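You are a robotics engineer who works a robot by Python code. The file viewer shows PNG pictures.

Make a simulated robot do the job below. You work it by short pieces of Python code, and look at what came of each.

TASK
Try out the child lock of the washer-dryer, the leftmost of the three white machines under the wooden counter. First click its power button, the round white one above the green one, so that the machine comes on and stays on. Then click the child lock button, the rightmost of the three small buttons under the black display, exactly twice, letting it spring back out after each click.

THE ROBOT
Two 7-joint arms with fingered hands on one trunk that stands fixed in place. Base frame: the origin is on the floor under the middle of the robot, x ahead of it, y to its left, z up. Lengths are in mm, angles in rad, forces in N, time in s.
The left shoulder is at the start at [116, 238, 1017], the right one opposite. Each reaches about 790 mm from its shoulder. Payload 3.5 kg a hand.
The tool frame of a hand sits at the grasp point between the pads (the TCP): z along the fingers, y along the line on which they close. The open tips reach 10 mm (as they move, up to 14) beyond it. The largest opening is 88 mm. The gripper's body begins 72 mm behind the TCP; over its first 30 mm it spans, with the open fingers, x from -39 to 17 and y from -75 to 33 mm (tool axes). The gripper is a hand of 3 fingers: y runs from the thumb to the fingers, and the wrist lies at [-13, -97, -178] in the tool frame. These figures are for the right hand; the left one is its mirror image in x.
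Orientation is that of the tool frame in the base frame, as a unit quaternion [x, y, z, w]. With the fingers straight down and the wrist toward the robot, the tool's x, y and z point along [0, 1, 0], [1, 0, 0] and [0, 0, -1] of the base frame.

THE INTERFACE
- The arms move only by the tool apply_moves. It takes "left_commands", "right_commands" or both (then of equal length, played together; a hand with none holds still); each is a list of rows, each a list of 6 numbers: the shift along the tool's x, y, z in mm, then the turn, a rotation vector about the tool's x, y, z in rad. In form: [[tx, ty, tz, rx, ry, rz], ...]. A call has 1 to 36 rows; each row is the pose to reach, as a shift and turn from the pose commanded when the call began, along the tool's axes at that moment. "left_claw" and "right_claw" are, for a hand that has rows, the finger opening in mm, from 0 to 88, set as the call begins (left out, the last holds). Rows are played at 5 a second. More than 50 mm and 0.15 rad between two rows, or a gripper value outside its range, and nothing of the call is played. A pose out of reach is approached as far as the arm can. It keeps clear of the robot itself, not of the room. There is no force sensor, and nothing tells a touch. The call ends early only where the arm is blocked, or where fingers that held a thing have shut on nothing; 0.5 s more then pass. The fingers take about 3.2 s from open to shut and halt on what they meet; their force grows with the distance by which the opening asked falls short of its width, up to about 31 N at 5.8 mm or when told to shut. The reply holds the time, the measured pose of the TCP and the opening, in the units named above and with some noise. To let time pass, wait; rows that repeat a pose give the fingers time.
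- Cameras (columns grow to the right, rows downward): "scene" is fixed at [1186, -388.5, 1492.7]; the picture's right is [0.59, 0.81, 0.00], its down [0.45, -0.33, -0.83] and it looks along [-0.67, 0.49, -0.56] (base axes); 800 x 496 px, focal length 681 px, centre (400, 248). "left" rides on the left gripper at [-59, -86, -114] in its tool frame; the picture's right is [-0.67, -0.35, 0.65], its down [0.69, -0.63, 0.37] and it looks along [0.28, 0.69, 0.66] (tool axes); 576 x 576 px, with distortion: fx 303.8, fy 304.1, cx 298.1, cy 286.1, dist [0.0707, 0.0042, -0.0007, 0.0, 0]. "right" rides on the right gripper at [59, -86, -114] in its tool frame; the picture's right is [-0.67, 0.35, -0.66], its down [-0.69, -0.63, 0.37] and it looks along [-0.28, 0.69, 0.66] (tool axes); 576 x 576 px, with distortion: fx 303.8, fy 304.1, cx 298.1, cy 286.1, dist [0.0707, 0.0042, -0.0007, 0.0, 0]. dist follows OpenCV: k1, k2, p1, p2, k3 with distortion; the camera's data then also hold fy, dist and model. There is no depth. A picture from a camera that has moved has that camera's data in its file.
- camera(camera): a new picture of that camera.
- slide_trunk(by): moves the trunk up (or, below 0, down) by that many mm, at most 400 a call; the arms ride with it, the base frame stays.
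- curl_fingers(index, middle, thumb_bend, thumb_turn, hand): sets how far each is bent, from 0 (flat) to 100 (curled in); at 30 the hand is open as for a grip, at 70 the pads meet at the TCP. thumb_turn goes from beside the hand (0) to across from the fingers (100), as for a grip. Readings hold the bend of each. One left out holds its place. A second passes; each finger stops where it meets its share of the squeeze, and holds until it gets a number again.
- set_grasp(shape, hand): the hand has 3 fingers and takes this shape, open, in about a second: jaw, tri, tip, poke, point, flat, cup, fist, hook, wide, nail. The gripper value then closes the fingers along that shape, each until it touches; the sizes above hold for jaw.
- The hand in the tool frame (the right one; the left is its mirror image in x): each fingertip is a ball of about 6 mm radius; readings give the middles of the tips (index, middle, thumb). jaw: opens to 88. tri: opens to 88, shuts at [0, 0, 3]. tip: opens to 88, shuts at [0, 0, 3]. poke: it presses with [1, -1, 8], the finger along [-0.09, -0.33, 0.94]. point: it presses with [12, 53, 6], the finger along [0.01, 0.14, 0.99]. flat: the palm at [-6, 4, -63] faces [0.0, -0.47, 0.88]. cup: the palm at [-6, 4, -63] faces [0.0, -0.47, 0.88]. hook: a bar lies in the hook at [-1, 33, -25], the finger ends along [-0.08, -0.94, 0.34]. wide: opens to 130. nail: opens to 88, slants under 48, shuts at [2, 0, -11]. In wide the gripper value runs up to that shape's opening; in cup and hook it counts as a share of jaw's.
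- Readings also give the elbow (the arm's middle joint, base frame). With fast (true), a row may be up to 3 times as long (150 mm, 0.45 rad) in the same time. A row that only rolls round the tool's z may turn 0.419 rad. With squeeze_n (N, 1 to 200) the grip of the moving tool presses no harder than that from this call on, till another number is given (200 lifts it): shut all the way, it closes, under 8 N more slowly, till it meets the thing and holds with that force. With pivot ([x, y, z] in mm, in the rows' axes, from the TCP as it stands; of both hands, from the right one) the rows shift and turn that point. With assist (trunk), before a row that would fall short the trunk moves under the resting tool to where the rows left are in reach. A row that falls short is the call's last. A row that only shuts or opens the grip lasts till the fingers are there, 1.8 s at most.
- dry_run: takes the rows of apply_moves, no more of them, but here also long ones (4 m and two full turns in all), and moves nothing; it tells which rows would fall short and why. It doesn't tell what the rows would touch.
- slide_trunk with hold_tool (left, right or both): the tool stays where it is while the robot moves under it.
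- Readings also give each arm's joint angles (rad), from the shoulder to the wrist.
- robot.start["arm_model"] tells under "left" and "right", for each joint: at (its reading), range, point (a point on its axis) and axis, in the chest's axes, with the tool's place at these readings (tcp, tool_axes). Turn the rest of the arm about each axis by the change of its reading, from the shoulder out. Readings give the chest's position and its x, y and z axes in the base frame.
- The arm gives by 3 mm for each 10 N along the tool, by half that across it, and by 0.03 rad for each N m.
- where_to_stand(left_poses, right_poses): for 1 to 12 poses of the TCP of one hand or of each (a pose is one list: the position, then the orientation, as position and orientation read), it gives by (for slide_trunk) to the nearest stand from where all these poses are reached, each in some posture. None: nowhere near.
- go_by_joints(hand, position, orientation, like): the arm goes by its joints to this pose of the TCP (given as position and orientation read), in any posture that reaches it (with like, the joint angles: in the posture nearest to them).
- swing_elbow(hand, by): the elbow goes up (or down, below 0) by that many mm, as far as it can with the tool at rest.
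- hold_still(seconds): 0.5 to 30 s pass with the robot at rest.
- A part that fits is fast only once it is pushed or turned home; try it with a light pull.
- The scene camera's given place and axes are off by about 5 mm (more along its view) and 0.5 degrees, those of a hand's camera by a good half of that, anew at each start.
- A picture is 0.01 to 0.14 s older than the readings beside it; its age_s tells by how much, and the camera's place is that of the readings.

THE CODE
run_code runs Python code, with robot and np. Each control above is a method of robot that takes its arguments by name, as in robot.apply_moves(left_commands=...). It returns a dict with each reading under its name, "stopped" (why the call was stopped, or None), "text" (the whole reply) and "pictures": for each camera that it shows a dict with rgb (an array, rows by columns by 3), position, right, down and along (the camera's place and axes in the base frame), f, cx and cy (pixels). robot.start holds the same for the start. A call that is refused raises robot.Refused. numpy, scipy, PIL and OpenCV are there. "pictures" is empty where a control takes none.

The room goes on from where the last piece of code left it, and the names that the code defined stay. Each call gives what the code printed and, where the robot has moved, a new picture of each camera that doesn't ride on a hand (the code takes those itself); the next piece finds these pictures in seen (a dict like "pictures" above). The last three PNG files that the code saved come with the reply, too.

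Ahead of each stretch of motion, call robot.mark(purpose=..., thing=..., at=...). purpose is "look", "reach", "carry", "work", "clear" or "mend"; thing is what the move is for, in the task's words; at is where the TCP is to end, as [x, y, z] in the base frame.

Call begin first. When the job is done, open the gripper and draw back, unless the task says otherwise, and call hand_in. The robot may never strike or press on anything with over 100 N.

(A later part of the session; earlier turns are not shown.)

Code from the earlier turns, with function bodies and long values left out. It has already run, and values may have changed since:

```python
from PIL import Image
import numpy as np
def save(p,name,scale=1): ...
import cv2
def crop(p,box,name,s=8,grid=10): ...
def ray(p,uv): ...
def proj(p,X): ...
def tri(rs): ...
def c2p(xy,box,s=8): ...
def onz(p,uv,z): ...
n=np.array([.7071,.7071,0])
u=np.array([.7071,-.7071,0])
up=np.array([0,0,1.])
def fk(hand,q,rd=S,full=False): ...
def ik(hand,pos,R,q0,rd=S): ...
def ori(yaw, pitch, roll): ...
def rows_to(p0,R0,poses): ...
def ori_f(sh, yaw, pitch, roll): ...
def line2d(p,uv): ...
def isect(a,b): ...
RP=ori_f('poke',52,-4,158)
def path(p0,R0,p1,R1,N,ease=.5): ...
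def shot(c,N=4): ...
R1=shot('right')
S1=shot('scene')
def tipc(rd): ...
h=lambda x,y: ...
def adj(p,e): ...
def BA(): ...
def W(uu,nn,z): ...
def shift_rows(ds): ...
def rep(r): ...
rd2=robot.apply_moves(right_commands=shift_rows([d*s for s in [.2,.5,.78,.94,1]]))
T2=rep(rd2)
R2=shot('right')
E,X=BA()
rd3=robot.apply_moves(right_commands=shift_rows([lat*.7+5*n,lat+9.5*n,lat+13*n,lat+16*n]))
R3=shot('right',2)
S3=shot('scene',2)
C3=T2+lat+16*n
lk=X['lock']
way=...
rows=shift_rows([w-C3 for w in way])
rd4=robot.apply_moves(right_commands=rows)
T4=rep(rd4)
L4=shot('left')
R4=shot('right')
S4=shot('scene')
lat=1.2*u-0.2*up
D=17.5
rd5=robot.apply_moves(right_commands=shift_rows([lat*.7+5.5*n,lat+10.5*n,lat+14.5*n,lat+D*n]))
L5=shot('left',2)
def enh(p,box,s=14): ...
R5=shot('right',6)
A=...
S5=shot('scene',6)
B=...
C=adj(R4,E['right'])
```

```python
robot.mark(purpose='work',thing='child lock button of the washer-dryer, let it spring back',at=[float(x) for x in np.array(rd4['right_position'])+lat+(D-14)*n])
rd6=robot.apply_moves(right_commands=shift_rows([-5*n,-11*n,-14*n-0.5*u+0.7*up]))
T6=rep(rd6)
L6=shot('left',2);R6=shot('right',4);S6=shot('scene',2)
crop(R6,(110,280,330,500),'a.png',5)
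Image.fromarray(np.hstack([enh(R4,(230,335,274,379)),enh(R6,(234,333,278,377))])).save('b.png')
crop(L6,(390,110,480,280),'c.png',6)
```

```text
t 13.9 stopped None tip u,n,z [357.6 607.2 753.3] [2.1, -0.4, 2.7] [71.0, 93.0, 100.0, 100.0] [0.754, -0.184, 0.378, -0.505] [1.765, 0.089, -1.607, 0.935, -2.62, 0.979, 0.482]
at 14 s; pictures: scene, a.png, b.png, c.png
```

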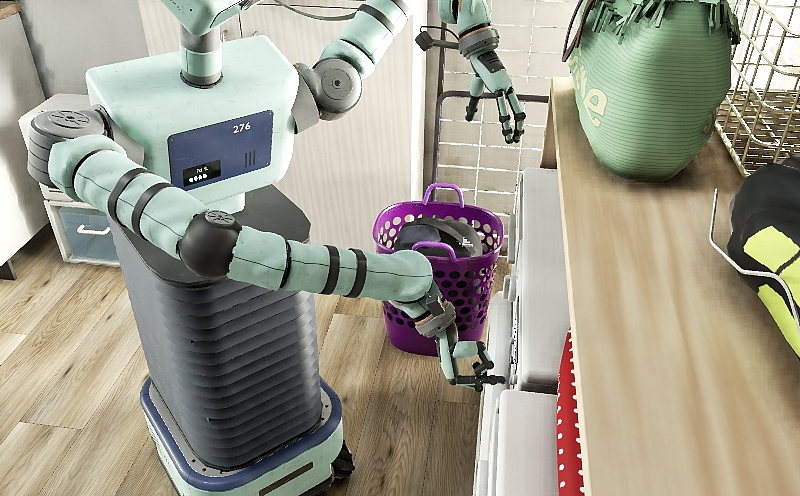

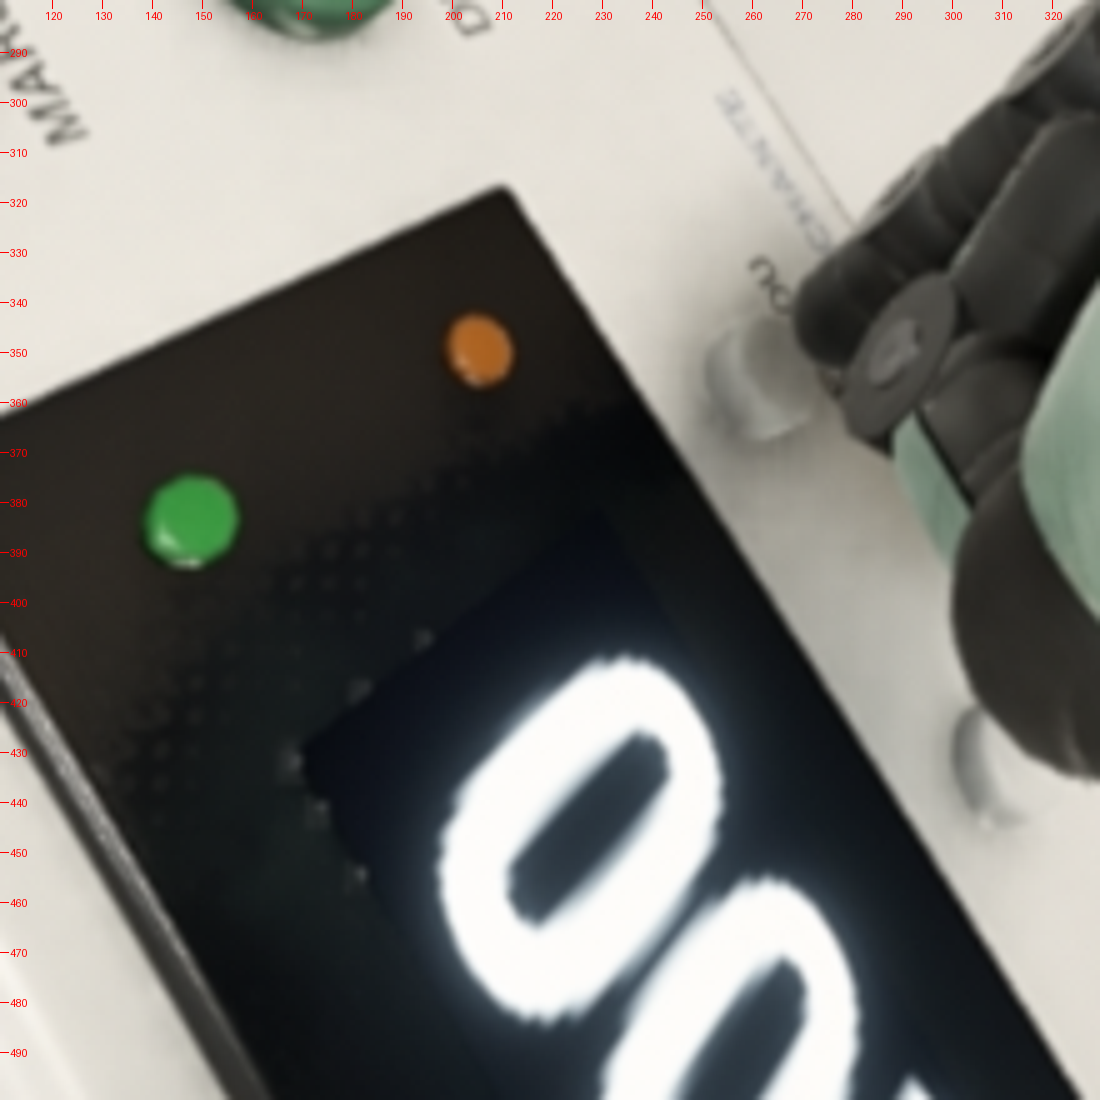

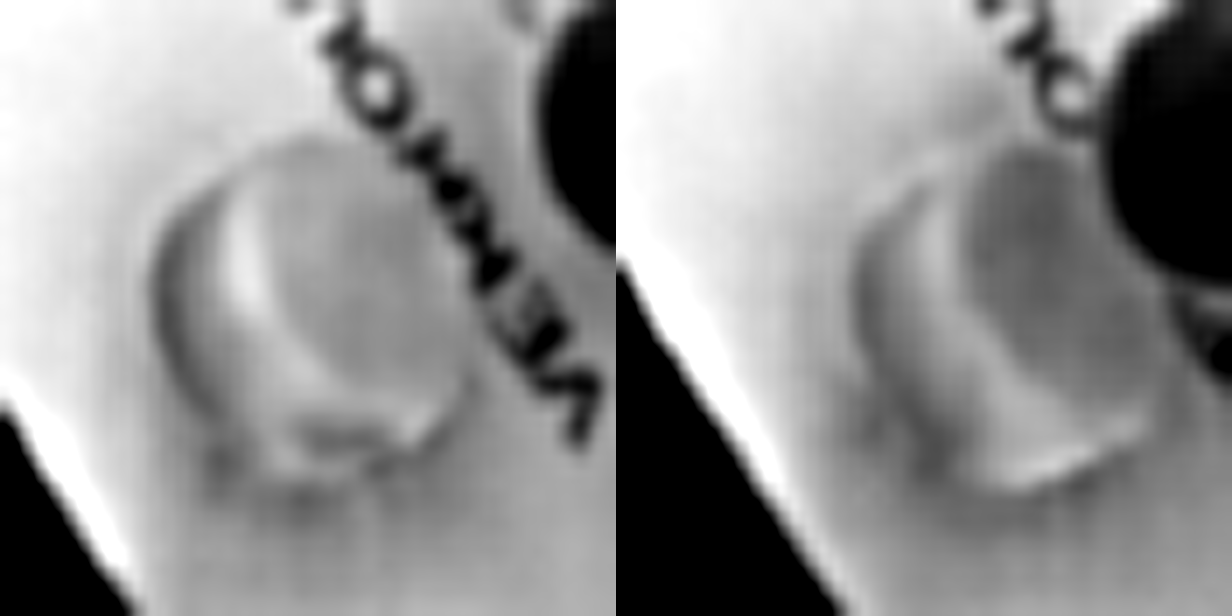

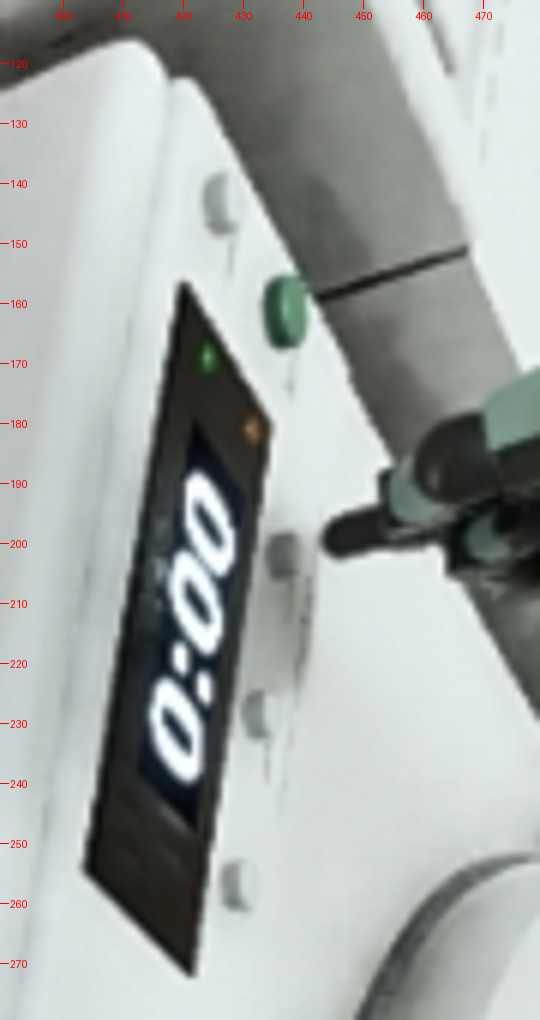

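```python
robot.mark(purpose='work',thing='child lock button of the washer-dryer, second click',at=[float(x) for x in np.array(rd6['right_position'])+14*n])
rd7=robot.apply_moves(right_commands=shift_rows([5.5*n-.5*u,10.5*n-.5*u,14*n-.5*u]))
T7=rep(rd7);print(rd7['chest position'])
L7=shot('left',2);R7=shot('right',4);S7=shot('scene',2)
crop(R7,(110,280,330,500),'a.png',5)
Image.fromarray(np.hstack([enh(R5,(250,328,294,372)),enh(R7,(250,328,294,372))])).save('b.png')
crop(L7,(390,110,480,280),'c.png',6)
```

```text
t 14.9 stopped None tip u,n,z [356.2 616.5 752.7] [2.2, -0.7, 2.6] [71.0, 93.0, 100.0, 100.0] [0.754, -0.186, 0.379, -0.503] [1.759, 0.026, -1.59, 0.812, -2.573, 0.944, 0.421]
[63.6, 1.1, 1025.5]
at 15 s; pictures: scene, a.png, b.png, c.png
```

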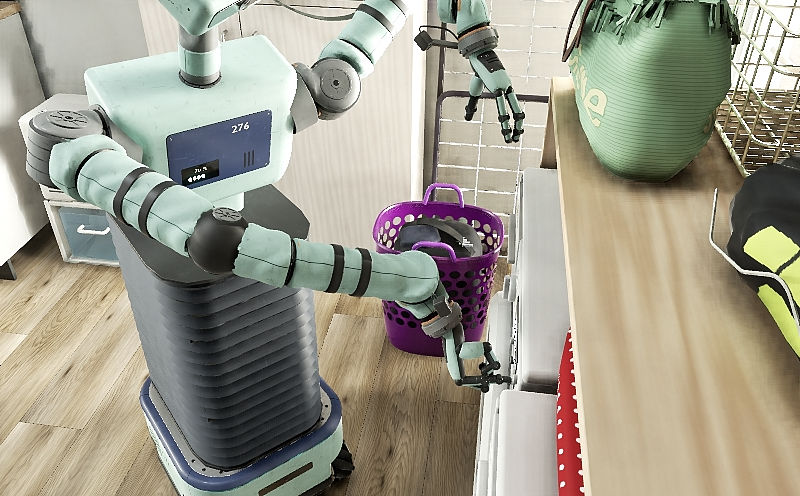

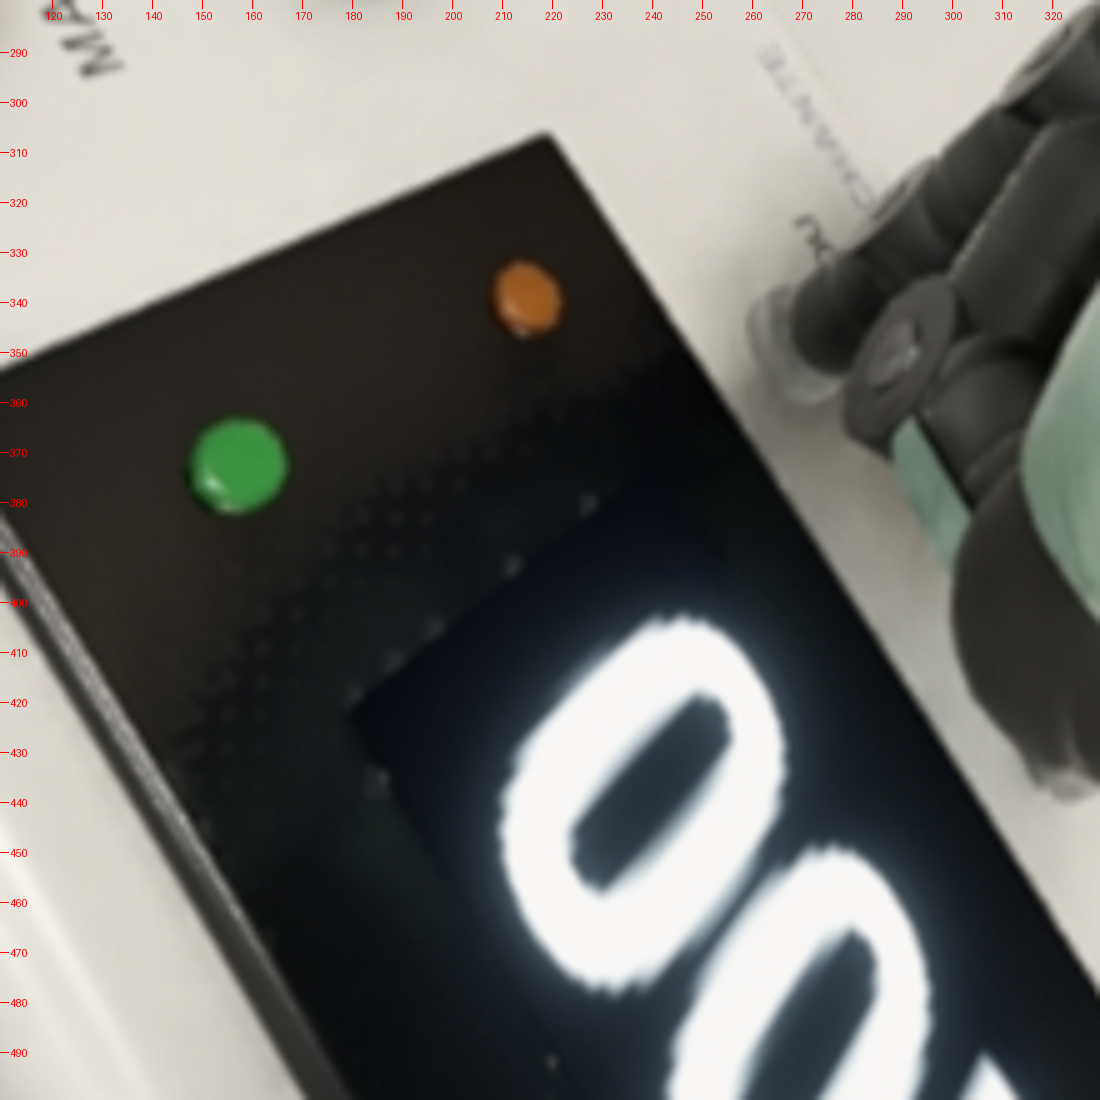

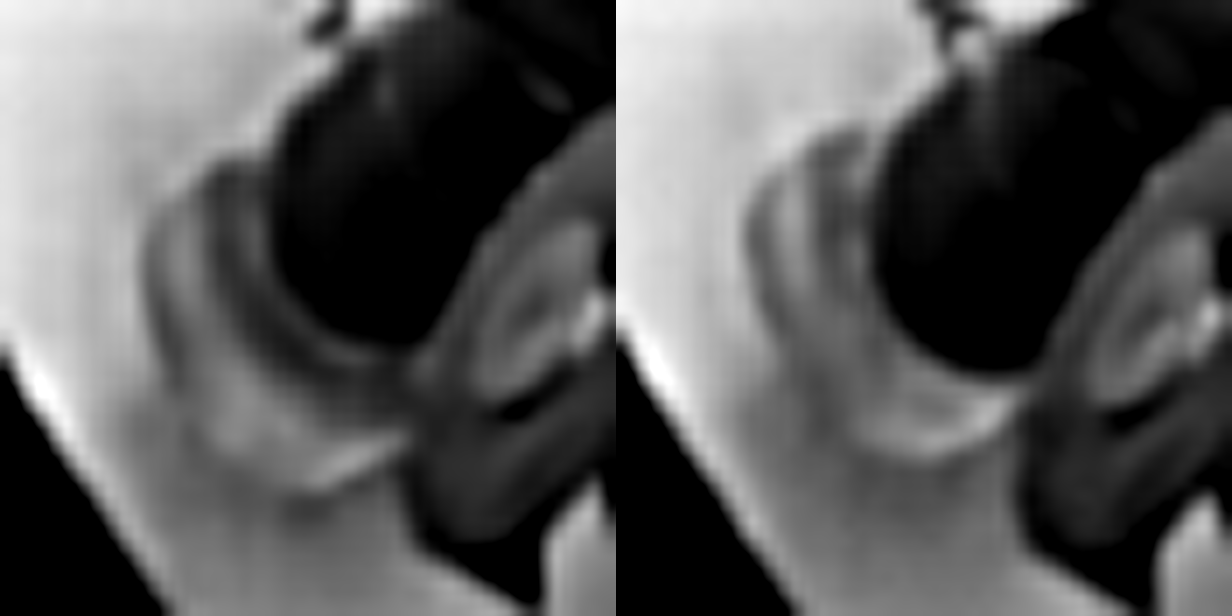

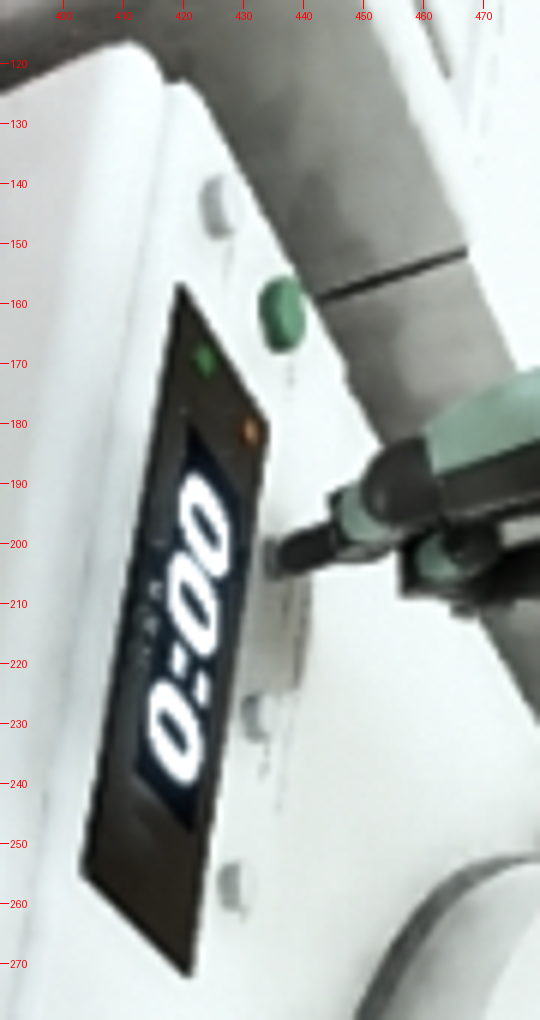

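```python
ds=[-7*n,-22*n,-48*n+5*up+3*u,-80*n+15*up+9*u,-112*n+28*up+17*u,-138*n+39*up+25*u,-150*n+45*up+30*u]
rows=shift_rows(ds)
t=robot.dry_run(right_commands=rows)['text'];print(t)
assert t.startswith('every row')
robot.mark(purpose='clear',thing='child lock button of the washer-dryer',at=[float(x) for x in np.array(rd7['right_position'])+ds[-1]])
rd8=robot.apply_moves(right_commands=rows);T8=rep(rd8)
assert T8@n<520
rd9=robot.set_grasp(shape='jaw',hand='right');print(rd9['right_width'],rd9['stopped'])
L9=shot('left',2);R9=shot('right',2)
crop(L9,(390,110,480,360),'a.png',5);save(R9,'b.png',2)
```

```text
every row is in reach
right fingertips at the last pose, as now bent (base frame): [[604.0, 60.0, 799.0], [566.0, 42.0, 806.0], [578.0, 36.0, 809.0]]
t 16.8 stopped None tip u,n,z [386.1 468.1 798.6] [3.0, -0.6, 2.0] [71.0, 93.0, 100.0, 100.0] [0.753, -0.184, 0.377, -0.506] [1.901, 0.586, -1.751, 1.803, -2.827, 1.218, 0.805]
81.5 None
at 18 s; pictures: scene, a.png, b.png
```

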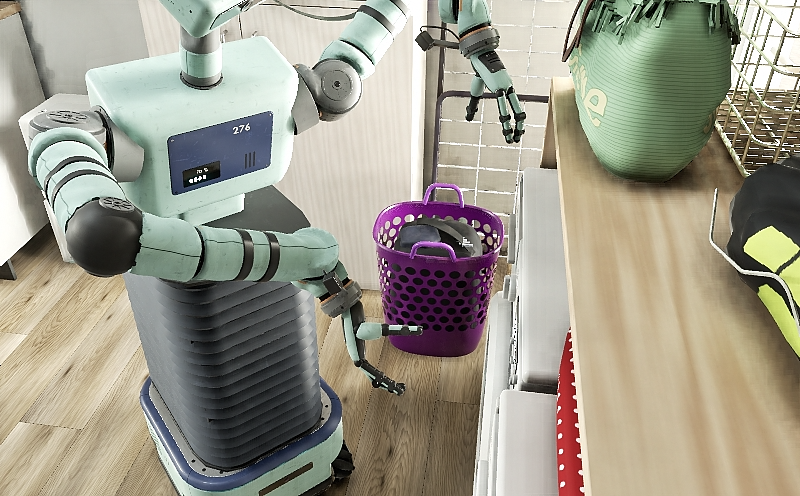

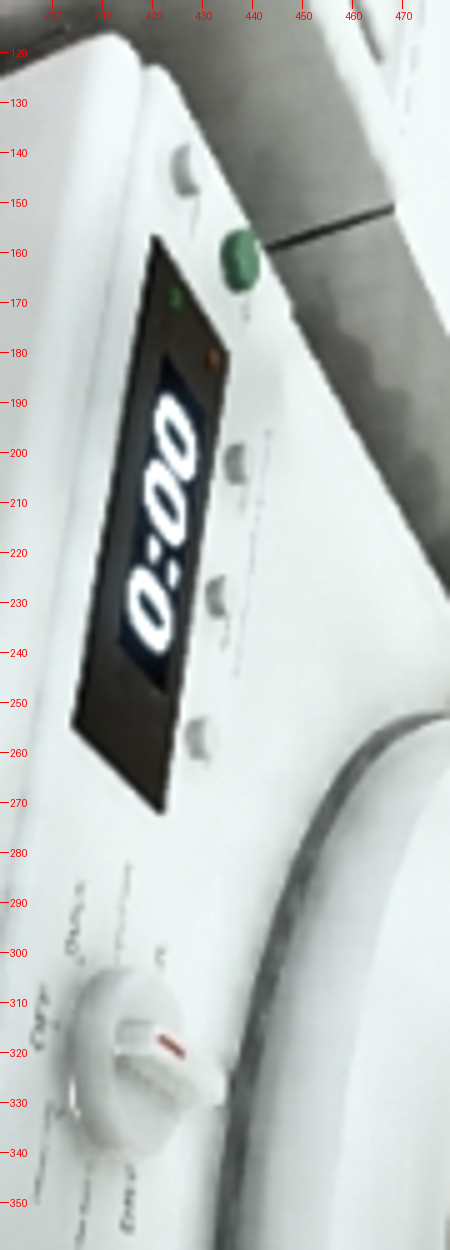

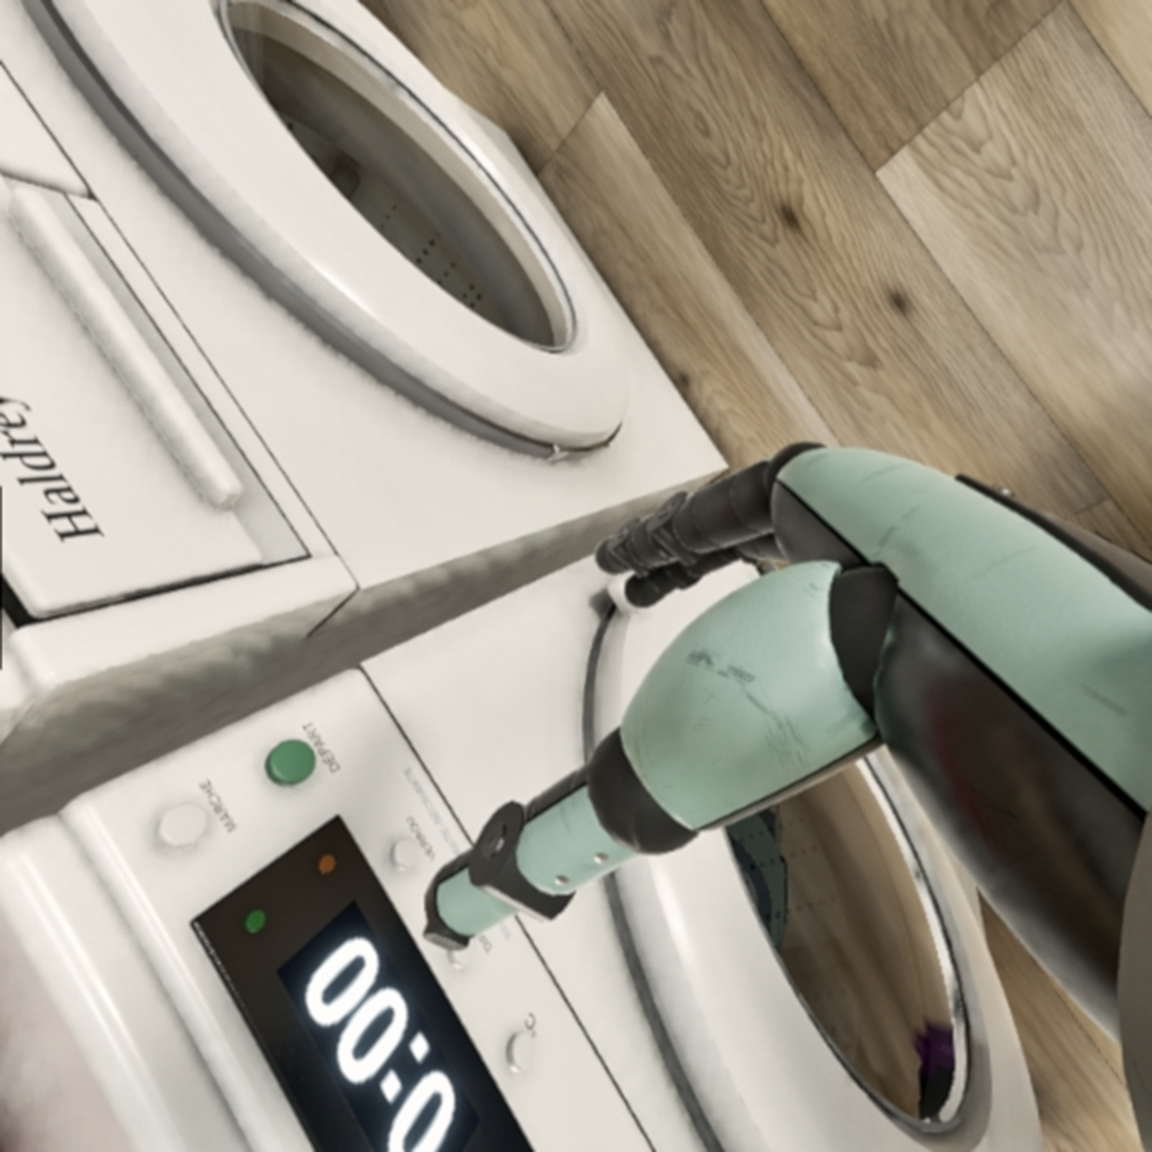

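Request:
hand_in()

```text
Handed in.
```

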